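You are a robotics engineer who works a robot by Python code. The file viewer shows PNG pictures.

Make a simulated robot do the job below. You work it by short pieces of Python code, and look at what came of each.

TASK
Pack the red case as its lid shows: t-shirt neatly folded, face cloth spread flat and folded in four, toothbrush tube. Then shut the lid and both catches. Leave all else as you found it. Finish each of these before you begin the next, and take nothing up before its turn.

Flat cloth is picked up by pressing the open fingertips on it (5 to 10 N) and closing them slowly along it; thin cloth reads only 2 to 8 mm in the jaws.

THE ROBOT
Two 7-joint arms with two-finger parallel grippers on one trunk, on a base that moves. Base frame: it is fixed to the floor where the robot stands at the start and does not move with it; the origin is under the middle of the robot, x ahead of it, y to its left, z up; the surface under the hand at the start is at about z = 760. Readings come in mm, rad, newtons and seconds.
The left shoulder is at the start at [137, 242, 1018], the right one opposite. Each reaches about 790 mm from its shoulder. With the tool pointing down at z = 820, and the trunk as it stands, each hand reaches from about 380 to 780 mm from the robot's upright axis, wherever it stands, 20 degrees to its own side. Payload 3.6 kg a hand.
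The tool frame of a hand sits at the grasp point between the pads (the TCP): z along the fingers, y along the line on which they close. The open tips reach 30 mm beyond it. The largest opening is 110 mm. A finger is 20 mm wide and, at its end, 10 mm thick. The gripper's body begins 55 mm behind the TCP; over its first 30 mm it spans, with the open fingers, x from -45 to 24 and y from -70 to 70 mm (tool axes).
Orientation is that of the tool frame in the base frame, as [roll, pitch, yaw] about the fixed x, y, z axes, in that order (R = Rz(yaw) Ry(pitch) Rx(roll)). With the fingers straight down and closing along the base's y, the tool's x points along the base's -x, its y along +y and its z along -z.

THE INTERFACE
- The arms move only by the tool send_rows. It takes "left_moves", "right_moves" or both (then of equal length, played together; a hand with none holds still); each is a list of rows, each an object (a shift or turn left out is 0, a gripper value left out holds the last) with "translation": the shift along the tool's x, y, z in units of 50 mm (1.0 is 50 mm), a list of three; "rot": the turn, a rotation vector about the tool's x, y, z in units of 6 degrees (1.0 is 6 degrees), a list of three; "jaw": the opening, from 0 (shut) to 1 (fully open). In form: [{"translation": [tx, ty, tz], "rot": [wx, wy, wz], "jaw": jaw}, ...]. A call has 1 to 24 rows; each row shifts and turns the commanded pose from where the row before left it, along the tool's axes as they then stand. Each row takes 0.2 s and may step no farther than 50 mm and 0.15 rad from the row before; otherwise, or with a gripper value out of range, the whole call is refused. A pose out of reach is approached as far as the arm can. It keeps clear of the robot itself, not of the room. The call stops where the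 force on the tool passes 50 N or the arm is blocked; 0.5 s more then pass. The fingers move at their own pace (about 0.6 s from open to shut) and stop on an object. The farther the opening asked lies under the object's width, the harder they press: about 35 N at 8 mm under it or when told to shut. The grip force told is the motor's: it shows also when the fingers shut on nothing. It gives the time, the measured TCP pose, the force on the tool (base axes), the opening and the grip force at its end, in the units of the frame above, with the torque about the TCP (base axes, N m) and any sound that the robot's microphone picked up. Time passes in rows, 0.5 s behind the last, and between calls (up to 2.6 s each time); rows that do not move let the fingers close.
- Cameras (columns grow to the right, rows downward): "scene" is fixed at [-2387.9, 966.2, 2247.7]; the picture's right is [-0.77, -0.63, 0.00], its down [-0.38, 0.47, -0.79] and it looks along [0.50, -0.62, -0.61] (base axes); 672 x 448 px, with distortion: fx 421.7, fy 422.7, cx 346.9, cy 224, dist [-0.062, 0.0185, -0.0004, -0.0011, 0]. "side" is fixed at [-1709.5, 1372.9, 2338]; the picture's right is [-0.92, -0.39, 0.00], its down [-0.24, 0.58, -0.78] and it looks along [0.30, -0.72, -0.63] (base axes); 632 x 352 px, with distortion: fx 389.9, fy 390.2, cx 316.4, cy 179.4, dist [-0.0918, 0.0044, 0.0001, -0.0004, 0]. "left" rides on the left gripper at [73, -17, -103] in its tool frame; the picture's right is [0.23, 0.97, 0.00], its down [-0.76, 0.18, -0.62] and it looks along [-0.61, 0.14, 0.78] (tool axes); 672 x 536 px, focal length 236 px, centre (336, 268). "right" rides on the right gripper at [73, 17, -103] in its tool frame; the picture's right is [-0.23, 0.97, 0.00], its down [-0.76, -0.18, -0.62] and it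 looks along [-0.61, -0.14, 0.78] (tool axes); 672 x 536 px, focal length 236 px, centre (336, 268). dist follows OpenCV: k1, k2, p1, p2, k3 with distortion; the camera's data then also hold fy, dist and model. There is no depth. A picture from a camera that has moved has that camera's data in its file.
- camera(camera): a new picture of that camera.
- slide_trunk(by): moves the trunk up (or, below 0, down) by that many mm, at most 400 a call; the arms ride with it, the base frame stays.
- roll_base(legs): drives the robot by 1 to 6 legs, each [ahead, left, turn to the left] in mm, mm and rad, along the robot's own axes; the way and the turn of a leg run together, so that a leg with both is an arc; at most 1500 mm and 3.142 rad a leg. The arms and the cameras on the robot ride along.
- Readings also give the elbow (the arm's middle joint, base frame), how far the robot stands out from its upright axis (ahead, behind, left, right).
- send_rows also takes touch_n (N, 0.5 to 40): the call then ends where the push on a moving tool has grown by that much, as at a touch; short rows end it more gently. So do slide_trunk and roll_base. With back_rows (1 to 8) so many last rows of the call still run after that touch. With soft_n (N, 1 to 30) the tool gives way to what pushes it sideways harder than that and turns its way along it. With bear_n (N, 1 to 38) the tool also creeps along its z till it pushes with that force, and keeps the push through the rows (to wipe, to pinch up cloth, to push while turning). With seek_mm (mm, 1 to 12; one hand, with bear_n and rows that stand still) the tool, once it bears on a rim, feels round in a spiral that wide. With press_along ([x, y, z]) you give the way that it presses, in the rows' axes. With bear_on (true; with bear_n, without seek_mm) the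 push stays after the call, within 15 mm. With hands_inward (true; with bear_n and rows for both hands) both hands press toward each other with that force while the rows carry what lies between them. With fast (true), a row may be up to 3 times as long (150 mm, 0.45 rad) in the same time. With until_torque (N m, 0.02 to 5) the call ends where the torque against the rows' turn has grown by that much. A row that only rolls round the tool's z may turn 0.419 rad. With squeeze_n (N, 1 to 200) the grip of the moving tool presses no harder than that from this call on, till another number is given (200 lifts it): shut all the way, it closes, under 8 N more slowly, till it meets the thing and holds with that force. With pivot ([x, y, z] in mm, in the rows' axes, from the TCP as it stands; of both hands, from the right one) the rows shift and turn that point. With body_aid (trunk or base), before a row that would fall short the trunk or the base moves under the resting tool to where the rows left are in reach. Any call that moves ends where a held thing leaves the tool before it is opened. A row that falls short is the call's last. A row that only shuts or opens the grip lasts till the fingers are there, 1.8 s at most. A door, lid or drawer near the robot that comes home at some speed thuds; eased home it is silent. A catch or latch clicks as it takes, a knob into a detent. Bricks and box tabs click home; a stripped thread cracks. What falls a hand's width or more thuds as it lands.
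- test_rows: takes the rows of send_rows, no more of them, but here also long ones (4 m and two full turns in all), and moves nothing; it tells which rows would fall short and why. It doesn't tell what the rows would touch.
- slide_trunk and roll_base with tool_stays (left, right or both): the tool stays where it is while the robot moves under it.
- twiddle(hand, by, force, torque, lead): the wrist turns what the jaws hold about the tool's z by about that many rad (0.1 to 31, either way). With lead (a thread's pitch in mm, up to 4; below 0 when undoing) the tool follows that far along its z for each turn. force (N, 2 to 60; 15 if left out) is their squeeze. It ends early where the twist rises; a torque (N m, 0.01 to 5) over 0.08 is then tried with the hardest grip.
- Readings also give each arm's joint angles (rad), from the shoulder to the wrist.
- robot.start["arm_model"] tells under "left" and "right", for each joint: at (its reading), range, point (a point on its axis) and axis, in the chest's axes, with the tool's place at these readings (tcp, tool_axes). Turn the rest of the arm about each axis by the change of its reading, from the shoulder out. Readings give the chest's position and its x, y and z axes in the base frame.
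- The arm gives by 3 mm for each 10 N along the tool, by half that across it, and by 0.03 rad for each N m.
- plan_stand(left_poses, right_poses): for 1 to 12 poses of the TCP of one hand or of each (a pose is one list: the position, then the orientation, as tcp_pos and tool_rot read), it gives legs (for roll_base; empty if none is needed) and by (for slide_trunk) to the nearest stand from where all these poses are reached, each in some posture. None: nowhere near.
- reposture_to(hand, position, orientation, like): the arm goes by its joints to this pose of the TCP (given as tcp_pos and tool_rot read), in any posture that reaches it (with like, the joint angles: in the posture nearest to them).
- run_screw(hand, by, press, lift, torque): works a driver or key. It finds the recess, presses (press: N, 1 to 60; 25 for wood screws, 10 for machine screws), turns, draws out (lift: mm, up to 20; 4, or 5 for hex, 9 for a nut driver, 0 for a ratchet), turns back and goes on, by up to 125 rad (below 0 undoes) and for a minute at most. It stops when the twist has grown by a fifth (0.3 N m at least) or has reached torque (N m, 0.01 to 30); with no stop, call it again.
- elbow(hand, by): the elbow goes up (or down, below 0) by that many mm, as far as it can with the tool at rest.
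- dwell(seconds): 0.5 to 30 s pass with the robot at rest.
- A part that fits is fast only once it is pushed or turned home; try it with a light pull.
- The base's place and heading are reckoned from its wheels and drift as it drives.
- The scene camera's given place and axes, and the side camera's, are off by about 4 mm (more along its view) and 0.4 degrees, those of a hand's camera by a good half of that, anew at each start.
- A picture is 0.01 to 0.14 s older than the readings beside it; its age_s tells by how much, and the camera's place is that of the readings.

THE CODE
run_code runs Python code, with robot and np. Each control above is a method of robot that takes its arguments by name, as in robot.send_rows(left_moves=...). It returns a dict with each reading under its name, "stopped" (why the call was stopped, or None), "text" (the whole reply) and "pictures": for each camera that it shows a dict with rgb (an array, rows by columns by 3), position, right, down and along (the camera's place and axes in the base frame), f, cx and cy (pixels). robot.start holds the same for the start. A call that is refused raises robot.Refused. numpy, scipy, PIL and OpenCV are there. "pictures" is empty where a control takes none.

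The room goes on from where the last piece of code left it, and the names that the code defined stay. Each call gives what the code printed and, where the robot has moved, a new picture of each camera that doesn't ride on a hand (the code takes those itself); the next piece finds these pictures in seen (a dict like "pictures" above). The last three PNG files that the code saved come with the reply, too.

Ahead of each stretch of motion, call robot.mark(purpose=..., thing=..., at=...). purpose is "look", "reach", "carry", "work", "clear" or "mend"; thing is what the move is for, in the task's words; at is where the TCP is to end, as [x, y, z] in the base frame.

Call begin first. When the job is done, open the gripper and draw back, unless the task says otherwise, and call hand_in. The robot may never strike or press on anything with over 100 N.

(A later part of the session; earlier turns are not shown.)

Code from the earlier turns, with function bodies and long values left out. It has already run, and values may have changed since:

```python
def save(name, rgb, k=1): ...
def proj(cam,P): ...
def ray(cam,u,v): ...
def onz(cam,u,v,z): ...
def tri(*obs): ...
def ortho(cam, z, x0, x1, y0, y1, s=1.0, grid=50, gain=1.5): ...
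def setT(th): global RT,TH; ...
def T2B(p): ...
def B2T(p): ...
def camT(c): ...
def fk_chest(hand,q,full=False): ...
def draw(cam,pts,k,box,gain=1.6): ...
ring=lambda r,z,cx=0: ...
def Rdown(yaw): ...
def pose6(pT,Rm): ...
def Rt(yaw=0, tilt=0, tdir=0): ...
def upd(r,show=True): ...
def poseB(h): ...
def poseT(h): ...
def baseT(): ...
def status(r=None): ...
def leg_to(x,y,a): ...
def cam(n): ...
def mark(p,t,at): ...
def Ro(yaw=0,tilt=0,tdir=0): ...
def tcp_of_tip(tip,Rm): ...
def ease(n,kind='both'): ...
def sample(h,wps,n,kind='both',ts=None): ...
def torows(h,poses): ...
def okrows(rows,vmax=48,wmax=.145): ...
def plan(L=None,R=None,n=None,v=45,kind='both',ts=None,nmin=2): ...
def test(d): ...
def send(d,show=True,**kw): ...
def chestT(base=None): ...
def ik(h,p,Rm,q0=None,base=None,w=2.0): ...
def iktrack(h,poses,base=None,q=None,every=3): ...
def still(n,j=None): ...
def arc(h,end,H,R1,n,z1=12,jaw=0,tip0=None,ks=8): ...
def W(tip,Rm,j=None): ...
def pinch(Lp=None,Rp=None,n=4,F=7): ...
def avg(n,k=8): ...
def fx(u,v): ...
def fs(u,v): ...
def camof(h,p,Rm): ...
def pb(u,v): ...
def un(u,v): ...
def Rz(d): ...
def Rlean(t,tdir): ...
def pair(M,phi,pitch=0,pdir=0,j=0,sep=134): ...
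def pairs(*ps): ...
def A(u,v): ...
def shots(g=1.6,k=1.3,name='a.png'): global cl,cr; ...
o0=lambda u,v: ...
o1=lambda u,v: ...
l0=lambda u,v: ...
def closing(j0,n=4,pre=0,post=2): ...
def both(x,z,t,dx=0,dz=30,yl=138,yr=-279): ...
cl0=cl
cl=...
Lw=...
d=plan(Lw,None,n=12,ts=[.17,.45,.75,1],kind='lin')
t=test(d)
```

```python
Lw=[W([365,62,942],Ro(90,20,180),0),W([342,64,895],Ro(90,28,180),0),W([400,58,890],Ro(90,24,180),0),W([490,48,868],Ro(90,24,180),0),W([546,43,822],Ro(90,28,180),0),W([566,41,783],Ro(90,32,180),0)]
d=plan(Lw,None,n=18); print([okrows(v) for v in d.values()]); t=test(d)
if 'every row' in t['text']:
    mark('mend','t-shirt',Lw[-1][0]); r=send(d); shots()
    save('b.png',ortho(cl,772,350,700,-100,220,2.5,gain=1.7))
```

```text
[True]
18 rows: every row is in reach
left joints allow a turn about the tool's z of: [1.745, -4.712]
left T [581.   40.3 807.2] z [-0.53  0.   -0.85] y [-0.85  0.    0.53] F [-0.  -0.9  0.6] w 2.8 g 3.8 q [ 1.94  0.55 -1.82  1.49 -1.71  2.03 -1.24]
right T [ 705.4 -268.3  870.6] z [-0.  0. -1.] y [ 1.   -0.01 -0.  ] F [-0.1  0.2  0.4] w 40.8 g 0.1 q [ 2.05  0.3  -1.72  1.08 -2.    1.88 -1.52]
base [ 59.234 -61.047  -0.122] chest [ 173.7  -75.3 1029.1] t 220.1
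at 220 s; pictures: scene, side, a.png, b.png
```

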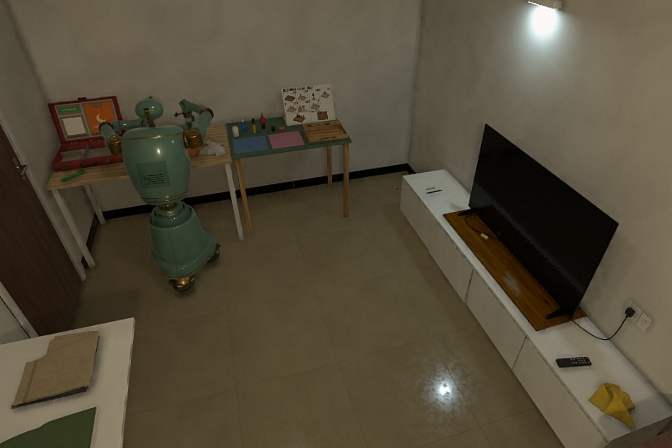

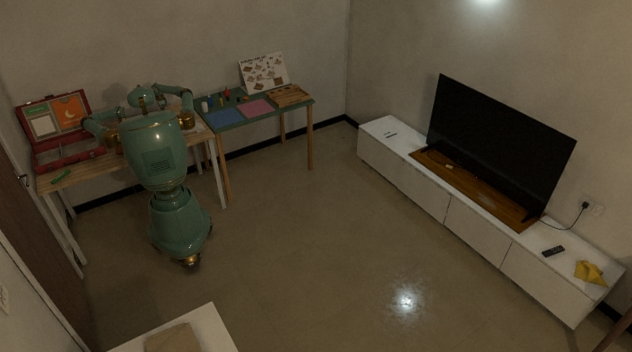

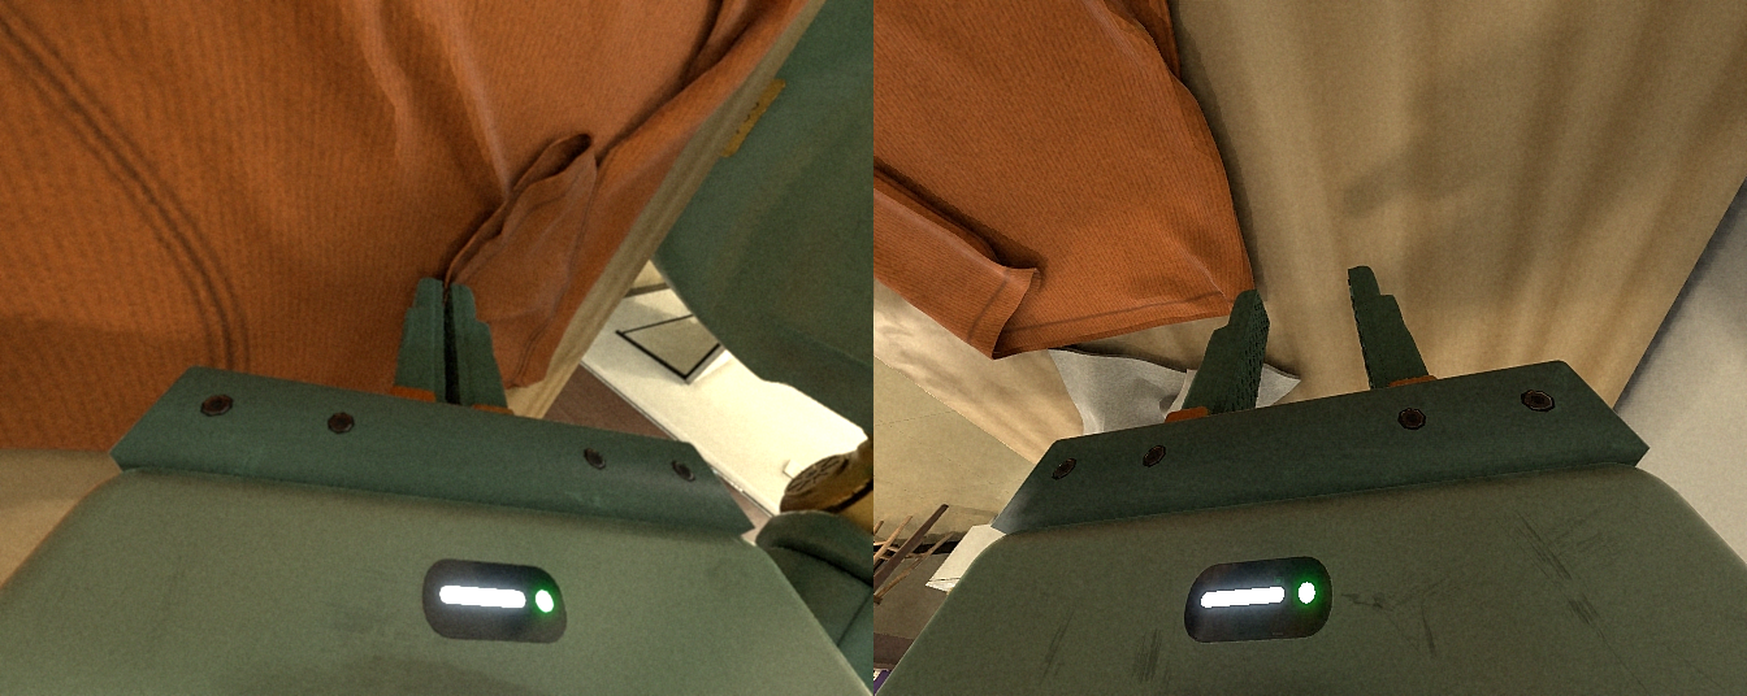

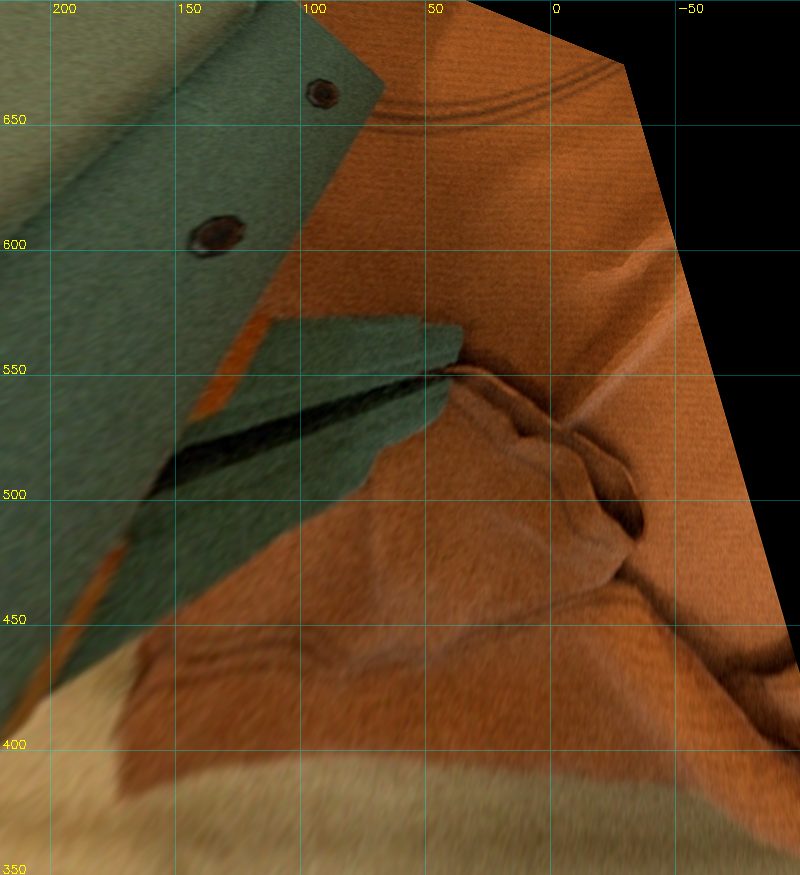

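```python
cr0=cam('right'); print([np.round(onz(cr0,(1038-873.6)/1.3,268/1.3,z)) for z in (770,790,810)])
Rw=[W([600,-262,865],Ro(-90),.36),W([505,-250,845],Ro(-90),.36)]
d=plan(None,Rw,v=40); t=test(d)
if 'every row' in t['text']:
    mark('mend','t-shirt',Rw[-1][0]); send(d); cr=avg('right',6)
    save('a.png',np.hstack([draw(cr0,[],4,(0,100,200,300),2.4),draw(cr,[],2.5,(160,0,520,320),2.4)]))
    save('b.png',ortho(cr,775,340,700,-340,-80,3,gain=1.9))
```

```text
[array([ 515., -238.,  770.]), array([ 535., -234.,  790.]), array([ 556., -230.,  810.])]
7 rows: every row is in reach
right joints allow a turn about the tool's z of: [4.363, -2.094]
left T [580.4  40.4 807.1] z [-0.53  0.   -0.85] y [-0.85  0.    0.53] F [-0.7 -1.3  1.1] w 2.8 g 4.1 q [ 1.94  0.55 -1.82  1.49 -1.71  2.03 -1.24]
right T [ 504.1 -251.6  874.3] z [ 0.01 -0.   -1.  ] y [ 1.   -0.    0.01] F [0.  0.1 0.1] w 40.8 g 0.0 q [ 2.07  0.69 -1.62  2.11 -2.05  1.89 -0.87]
base [ 59.373 -61.076  -0.122] chest [ 173.5  -75.3 1029.2] t 222.0
at 222 s; pictures: scene, side, a.png, b.png
```

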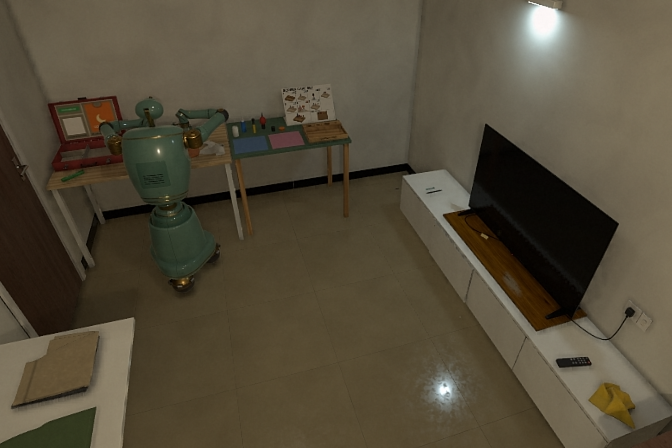

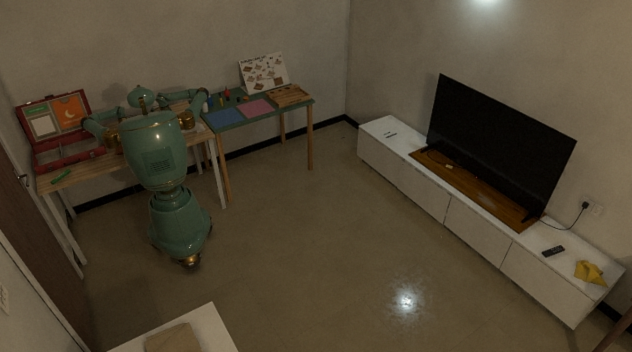

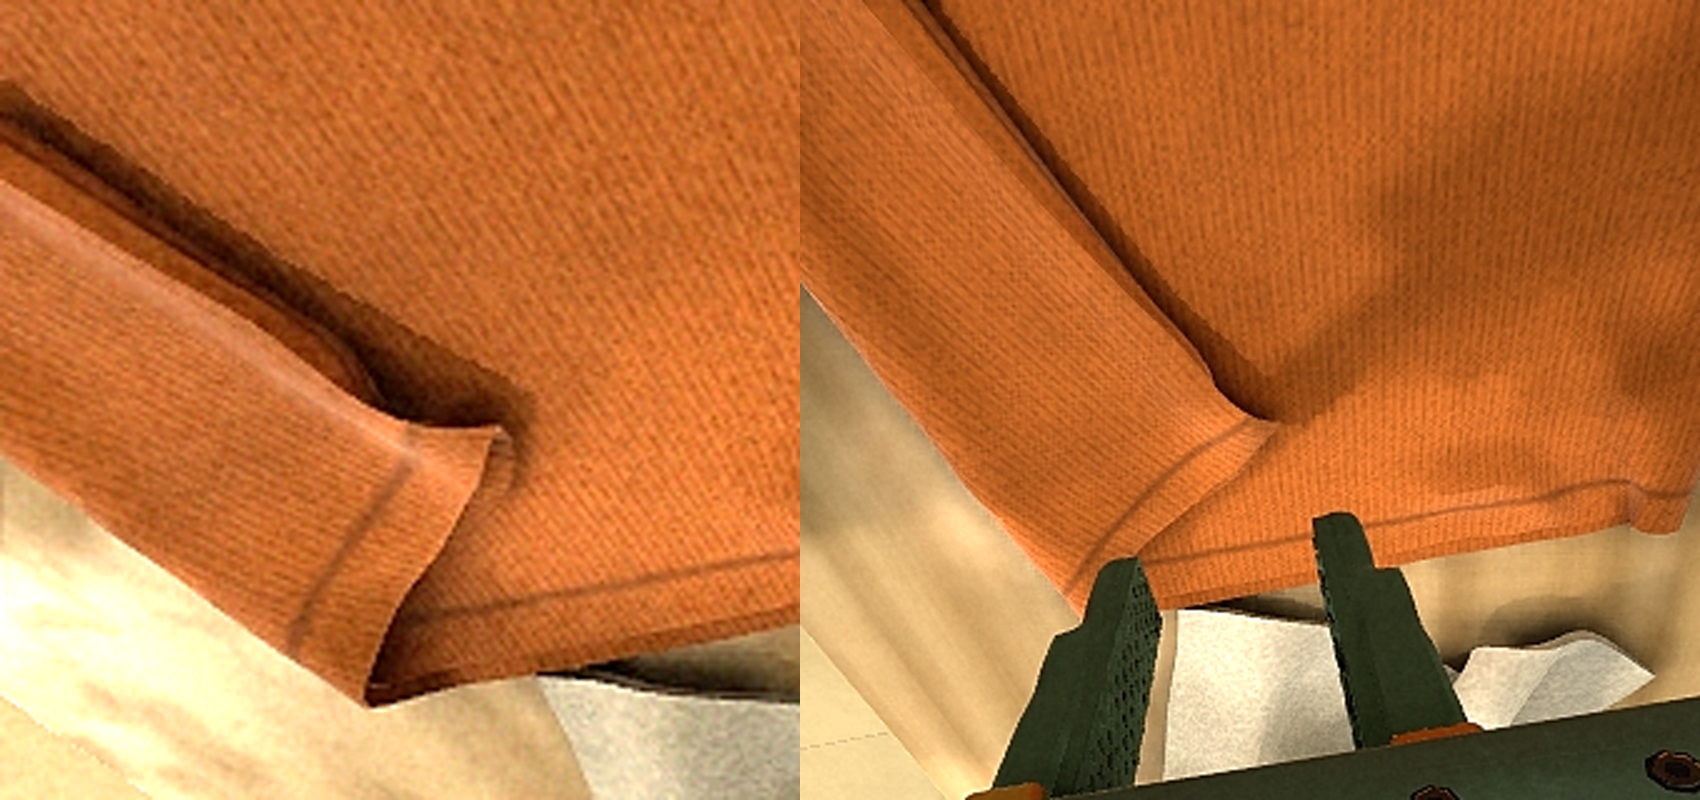

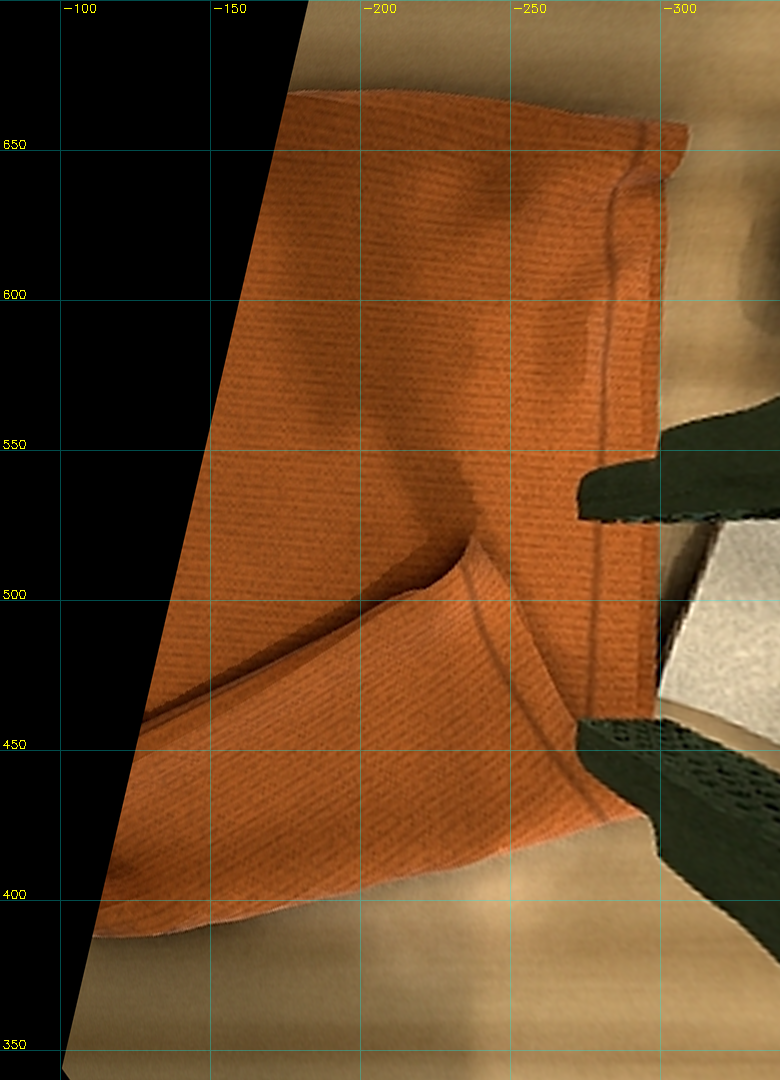

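```python
mark('mend','t-shirt',[500,-236,800])
send(plan(None,[W([499,-238,800],Ro(-90),.31),W([499,-235,770.5],Ro(-90),.31)],n=5),show=False)
r=send({'right_moves':closing(.31,4)}); shots()
```

```text
right joints allow a turn about the tool's z of: [4.189, -2.443]
left T [580.5  40.5 807.1] z [-0.53  0.   -0.85] y [-0.85  0.    0.53] F [-0.6 -1.1  0.9] w 2.8 g 3.7 q [ 1.94  0.55 -1.82  1.49 -1.71  2.03 -1.24]
right T [ 498.8 -234.9  800.3] z [-0.01 -0.   -1.  ] y [ 1.    0.   -0.01] F [-0.1  0.4  0.8] w 3.0 g 35.0 q [ 1.91  0.63 -1.69  2.11 -2.16  1.77 -0.76]
base [ 59.317 -60.992  -0.122] chest [ 173.5  -75.2 1029.2] t 225.8
at 226 s; pictures: scene, side, a.png
```

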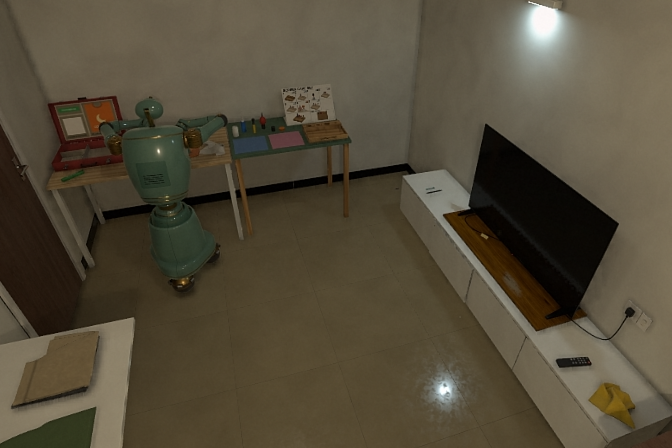

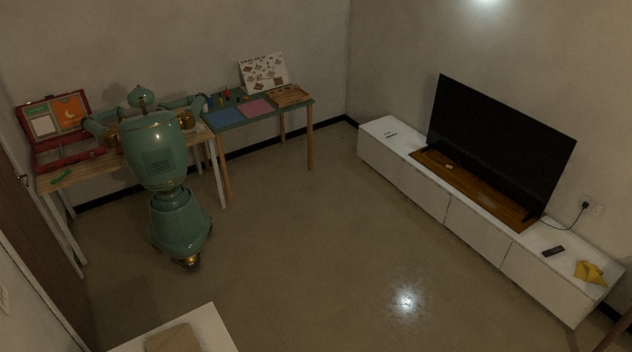

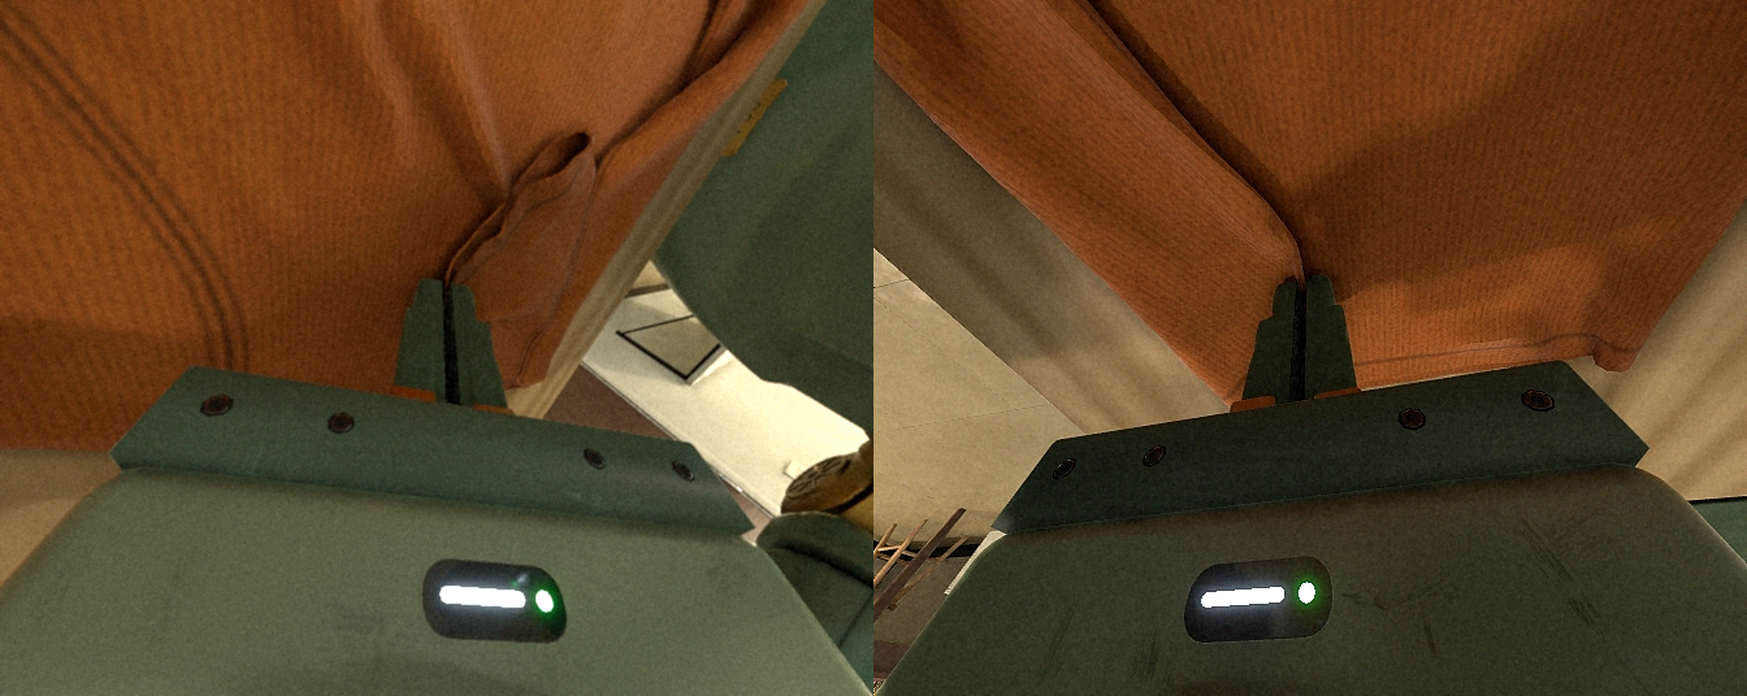

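```python
Lw=[W([574,50,795],Ro(90,32,180),0),W([584,60,783],Ro(90,32,180),0)]
Rw=[W([488,-262,795],Ro(-90,12,180),0),W([476,-288,784],Ro(-90,24,180),0)]
d=plan(Lw,Rw,n=7); t=test(d)
if 'every row' in t['text']:
    mark('mend','t-shirt',Lw[-1][0]); r=send(d); shots()
    save('b.png',np.hstack([ortho(cl,772,340,700,-130,220,2.2,gain=1.7),ortho(cr,772,340,700,-380,-60,2.2,gain=1.7)]))
```

```text
7 rows: every row is in reach
left joints allow a turn about the tool's z of: [1.571, -4.712]|right joints allow a turn about the tool's z of: [4.712, -1.745]
left T [600.1  59.6 808.6] z [-0.53 -0.   -0.85] y [-0.85 -0.    0.53] F [-0.3 -1.2  0.5] w 2.8 g 3.8 q [ 1.96  0.56 -1.85  1.41 -1.72  2.06 -1.34]
right T [ 488.3 -287.2  811.4] z [-0.41  0.   -0.91] y [ 0.91  0.01 -0.41] F [0.3 0.7 0.3] w 2.8 g 35.0 q [ 1.95  0.69 -1.76  1.87 -1.87  1.98 -1.18]
base [ 59.317 -60.992  -0.122] chest [ 173.6  -75.3 1029.1] t 227.6
at 228 s; pictures: scene, side, a.png, b.png
```

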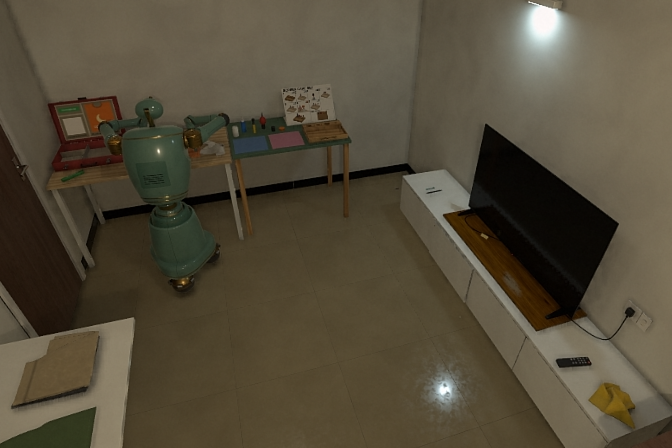

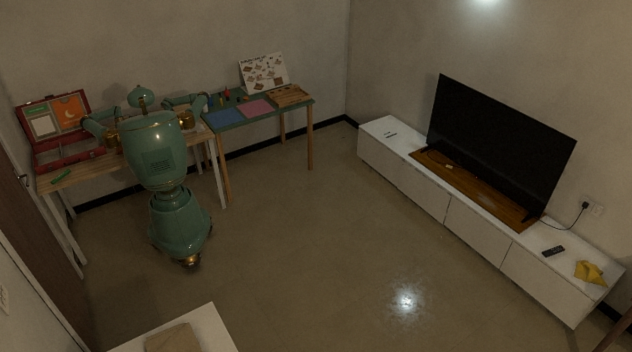

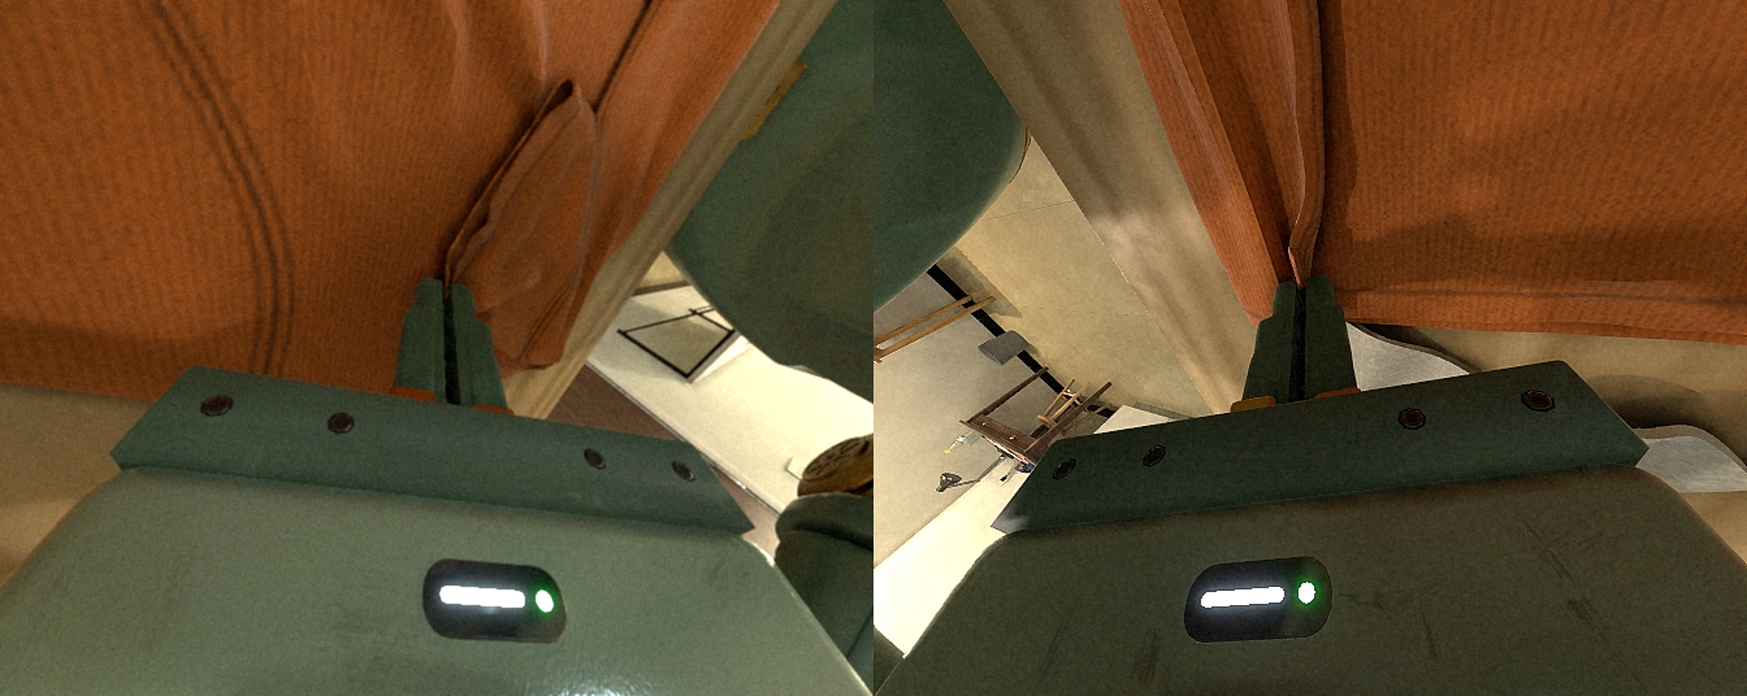

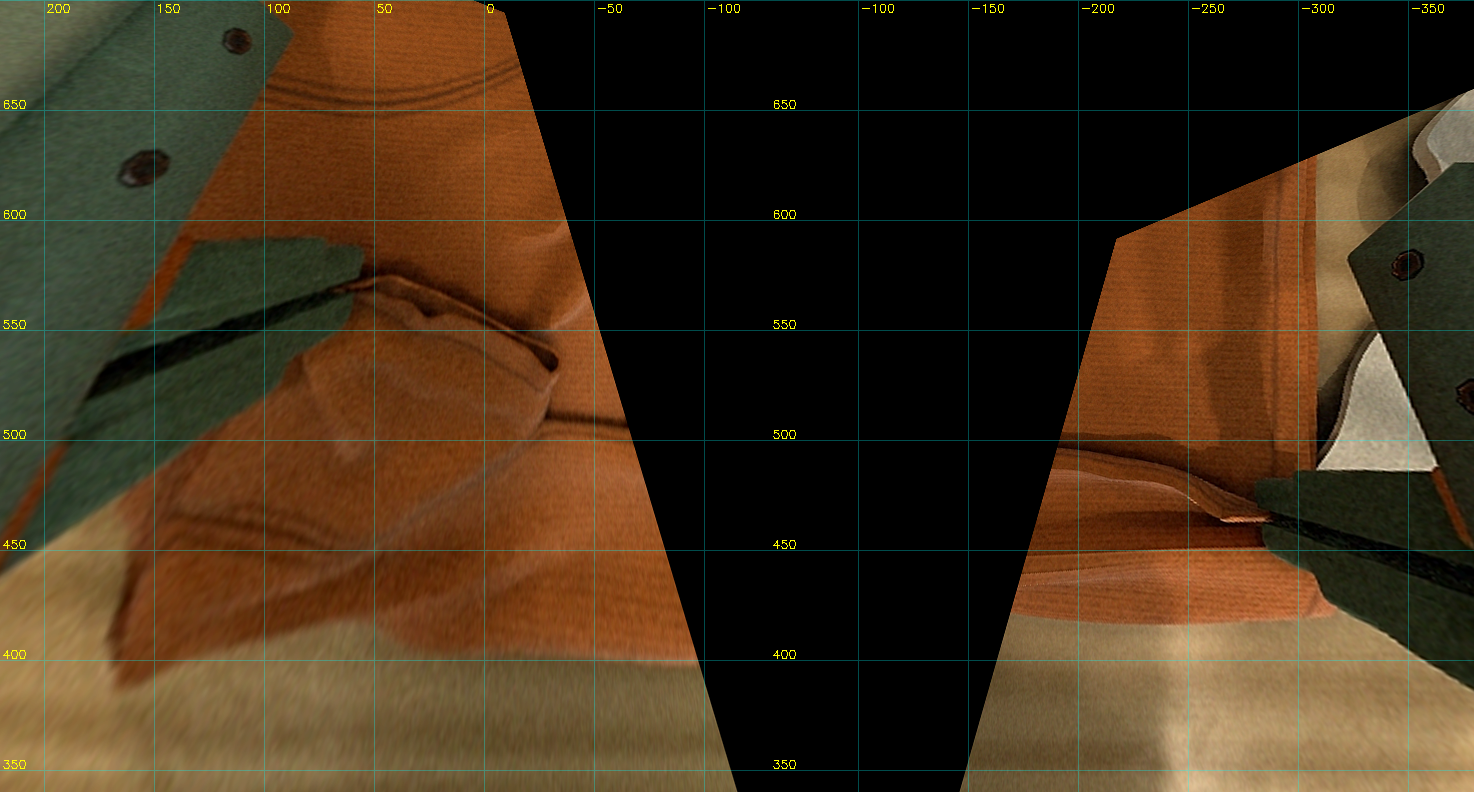

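```python
Lw=[W([585,60,784],Ro(90,26,180),.22),W([600,58,783],Ro(90,14,180),.24),W([622,55,790],Ro(90,4,180),.24),W([645,50,840],Ro(90),.26),W([680,30,920],Ro(90),.33)]
Rw=[W([477,-288,784],Ro(-90,18,180),.22),W([497,-287,780],Ro(-90,8,180),.24),W([520,-286,783],Ro(-90),.24),W([550,-280,835],Ro(-90),.26),W([600,-235,910],Ro(-90),.4)]
d=plan(Lw,Rw,n=13,ts=np.array([3,5,7,9.5,13])/13,kind='lin'); print([okrows(v) for v in d.values()]); t=test(d)
if 'every row' in t['text']:
    mark('clear','t-shirt',Lw[-1][0]); send(d); shots(); cl=avg('left',4); cr=avg('right',4)
    save('b.png',np.hstack([ortho(cl,770,360,820,-170,220,2.2,gain=1.7),ortho(cr,770,360,820,-350,-40,2.2,gain=1.7)]))
```

```text
[True, True]
13 rows: every row is in reach
left joints allow a turn about the tool's z of: [1.745, -4.712]|right joints allow a turn about the tool's z of: [4.712, -1.745]
left T [679.   29.5 950.4] z [ 0. -0. -1.] y [-1.  0. -0.] F [0.3 0.2 0.3] w 36.8 g 0.1 q [ 2.26  0.51 -1.75  1.43 -1.91  1.97 -1.21]
right T [ 600.3 -235.9  940.1] z [-0. -0. -1.] y [ 1.   -0.01 -0.  ] F [-0.1  0.1  0.1] w 43.5 g 0.1 q [ 2.2   0.48 -1.65  1.62 -1.95  1.99 -1.2 ]
base [ 59.234 -61.047  -0.122] chest [ 173.6  -75.3 1029.1] t 231.2
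at 231 s; pictures: scene, side, a.png, b.png
```

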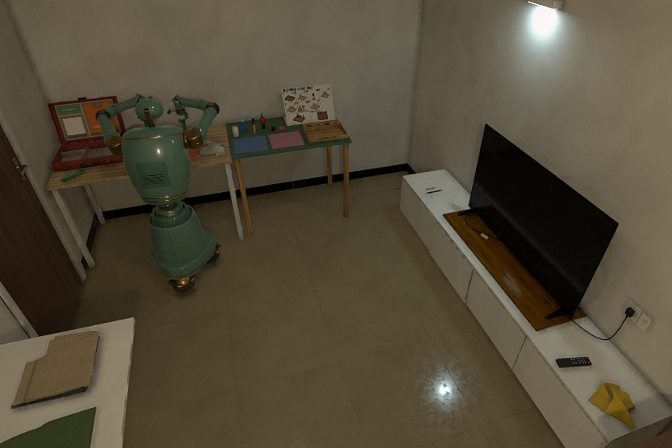

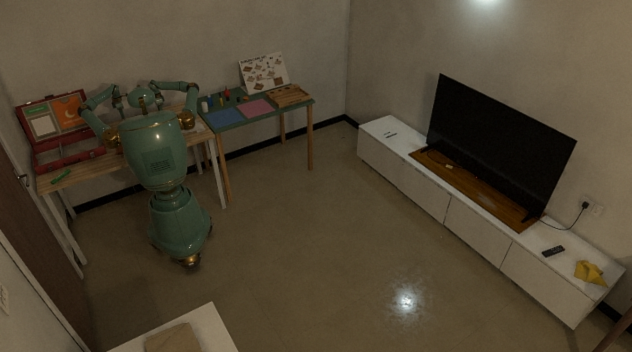

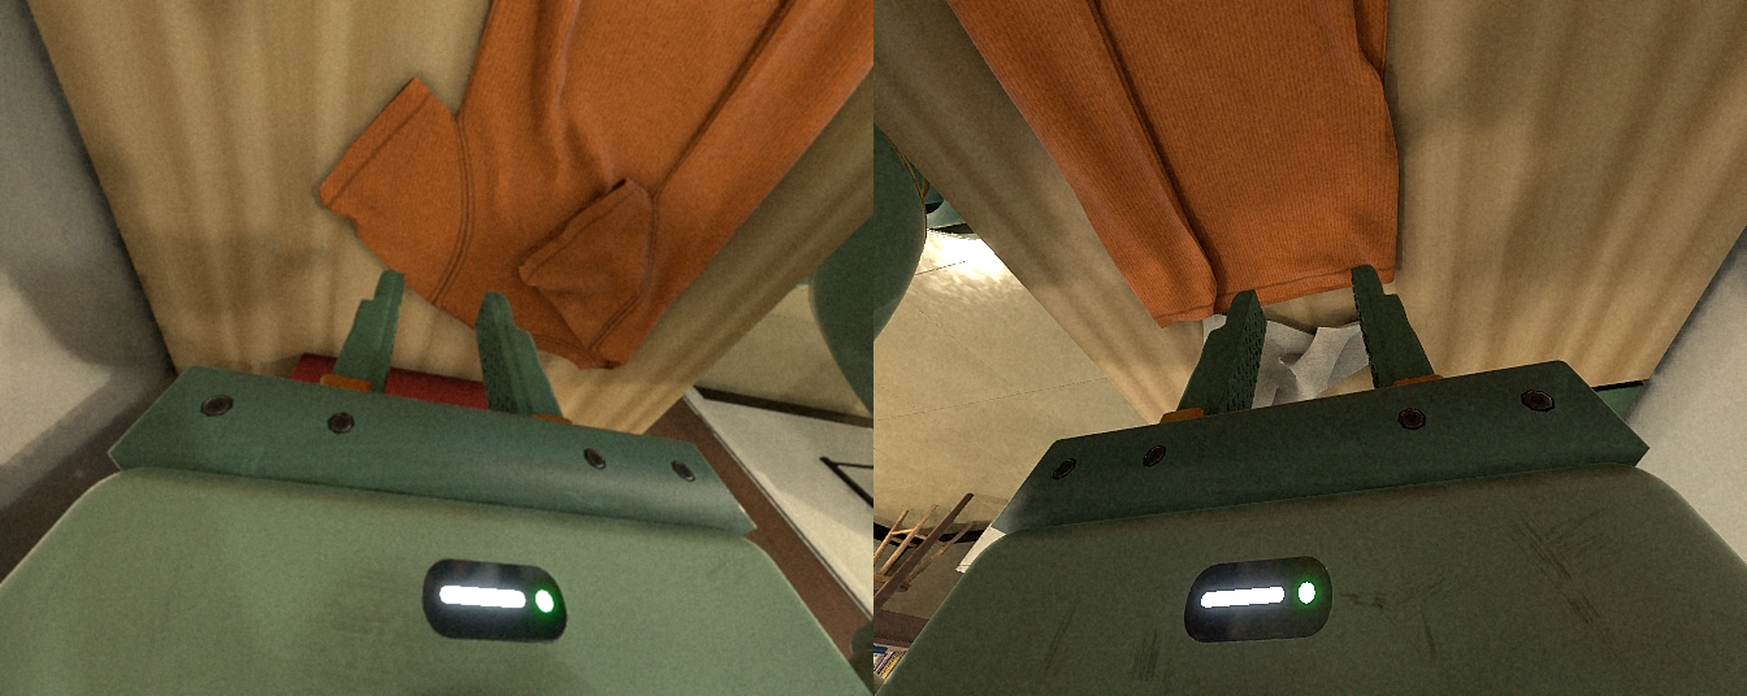

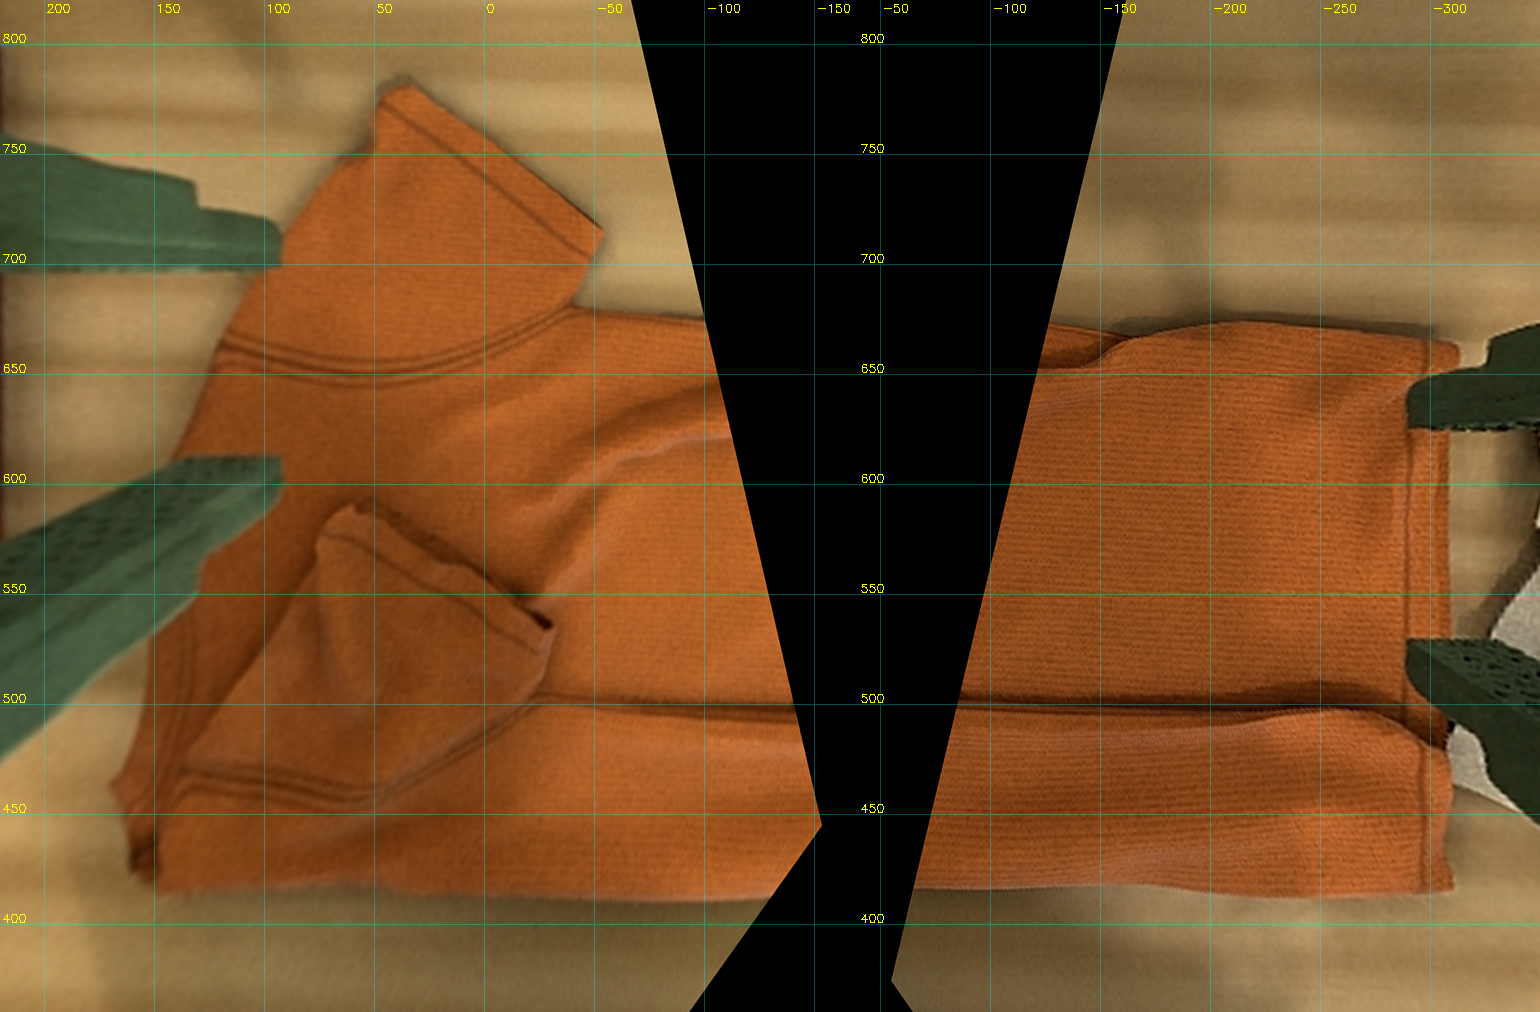

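```python
Lw=[W([738,31,850],Ro(90),.33),W([751,32,784],Ro(90),.33)]
Rw=[W([645,-278,850],Ro(-90),.38),W([650,-290,788],Ro(-90),.38)]
d=plan(Lw,Rw,v=38); t=test(d)
if 'every row' in t['text']:
    mark('reach','t-shirt',Lw[-1][0]); send(d); shots()
    save('b.png',np.hstack([ortho(cl,765,650,850,-80,140,3,gain=1.7),ortho(cr,768,550,750,-360,-140,3,gain=1.7)]))
```

```text
6 rows: every row is in reach
left joints allow a turn about the tool's z of: [1.571, -4.538]|right joints allow a turn about the tool's z of: [4.712, -1.745]
left T [751.2  32.5 813.1] z [-0. -0. -1.] y [-1.  0.  0.] F [0.1 0.1 0.2] w 36.8 g 0.0 q [ 1.97  0.37 -1.8   1.06 -1.94  1.72 -1.32]
right T [ 650.  -289.4  818. ] z [ 0.  0. -1.] y [ 1.   -0.01  0.  ] F [0.2 0.2 0.2] w 43.5 g 0.1 q [ 1.97  0.52 -1.73  1.46 -2.03  1.74 -1.28]
base [ 59.234 -61.047  -0.122] chest [ 173.3  -75.2 1029.3] t 233.0
at 233 s; pictures: scene, side, a.png, b.png
```

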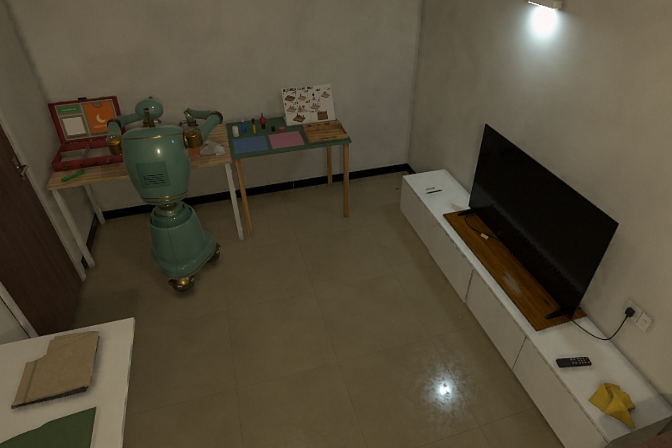

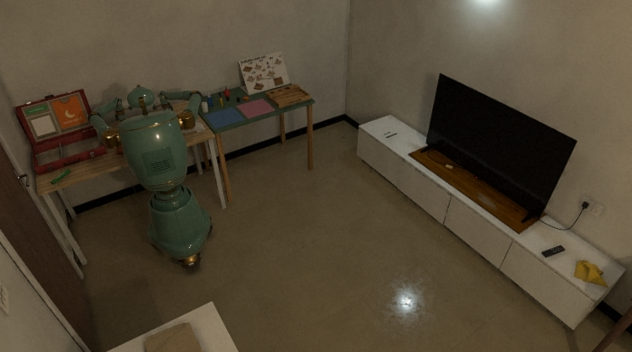

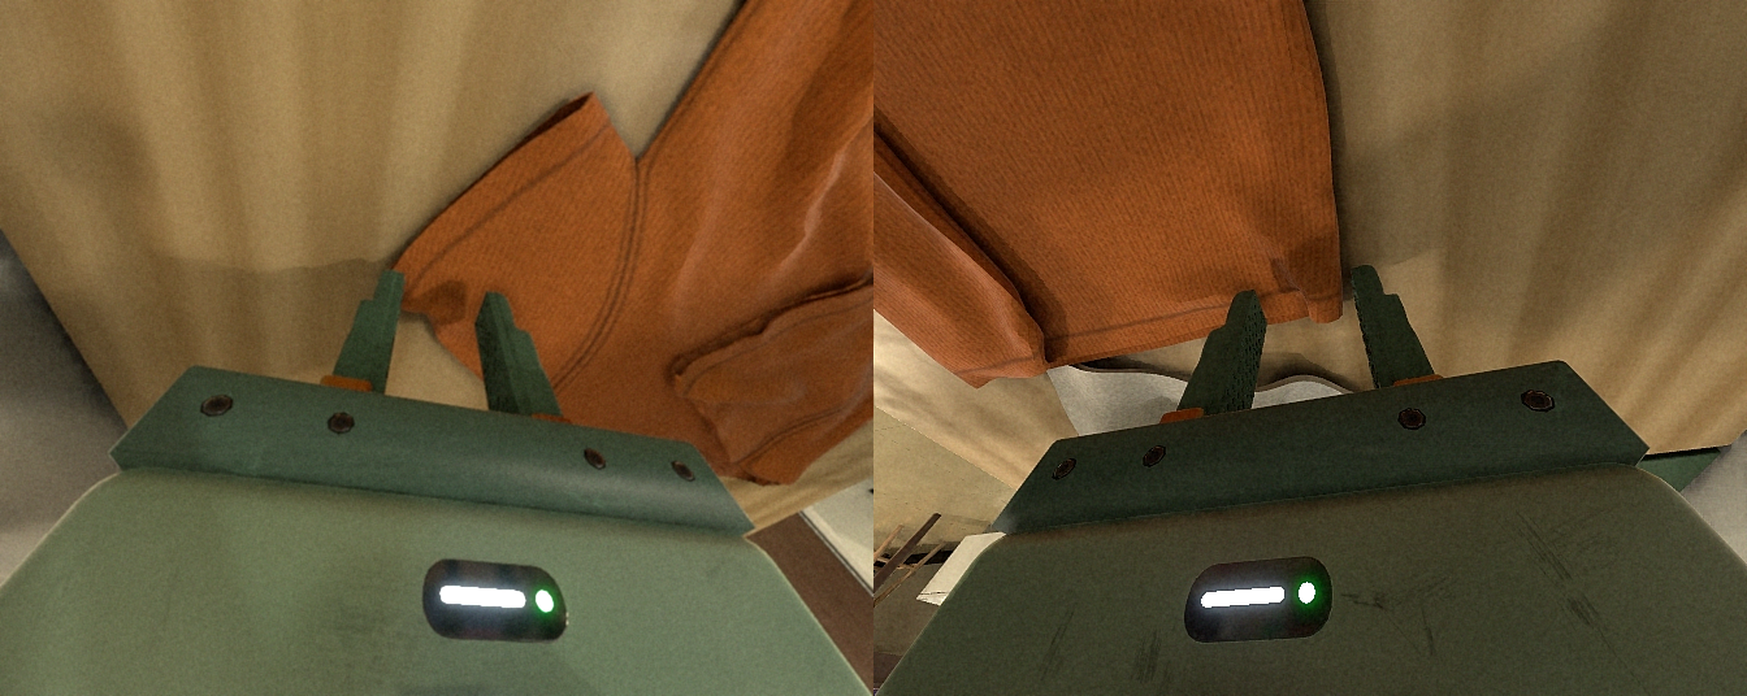

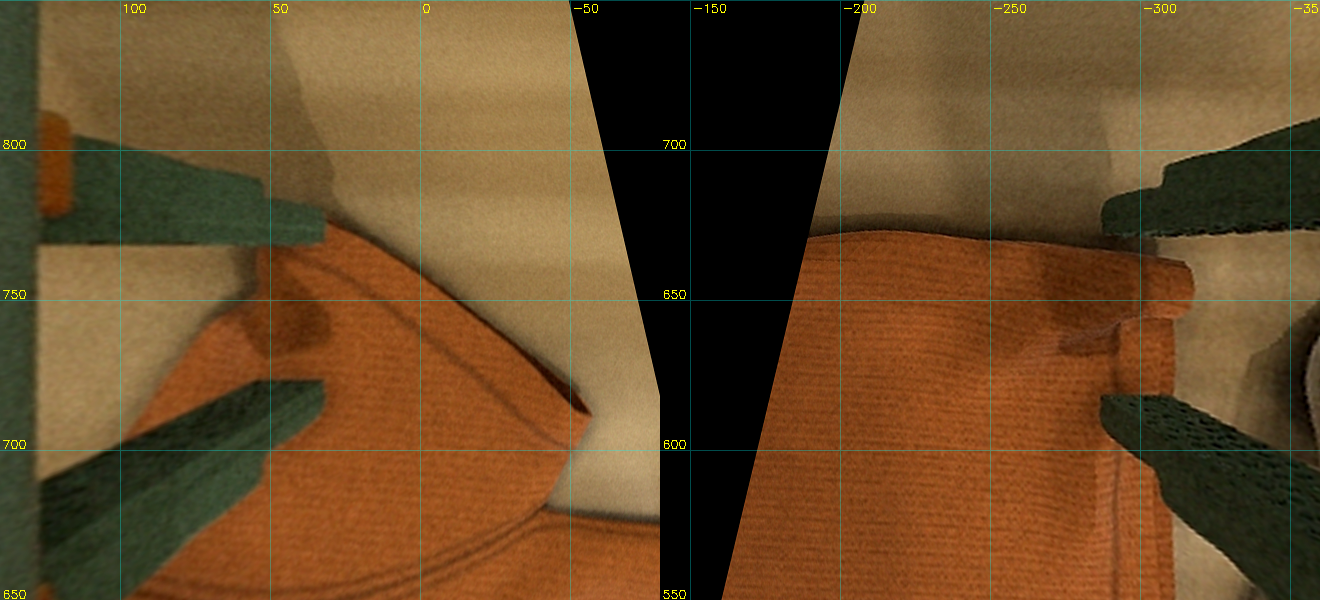

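```python
status()
shots(1.0,3,'a.png') if False else None
```

```text
left T [751.2  32.5 813.1] z [-0. -0. -1.] y [-1.  0.  0.] F [0.1 0.1 0.2] w 36.8 g 0.0 q [ 1.97  0.37 -1.8   1.06 -1.94  1.72 -1.32]
right T [ 650.  -289.4  818. ] z [ 0.  0. -1.] y [ 1.   -0.01  0.  ] F [0.2 0.2 0.2] w 43.5 g 0.1 q [ 1.97  0.52 -1.73  1.46 -2.03  1.74 -1.28]
base [ 59.234 -61.047  -0.122] chest [ 173.3  -75.2 1029.3] t 233.0
at 233 s; pictures: none, as the robot has not moved
```

```python
shots(1.6,1.3,'a.png')
sc=avg('scene',4); sd=avg('side',4)
save('b.png',np.hstack([ortho(cl,766,350,850,-400,250,1.2),ortho(cr,766,350,850,-400,250,1.2)]),1)
save('c.png',np.hstack([ortho(sc,766,300,900,-550,300,.9),ortho(sd,766,300,900,-550,300,.9)]),1)
```

```text
at 233 s; pictures: a.png, b.png, c.png
```

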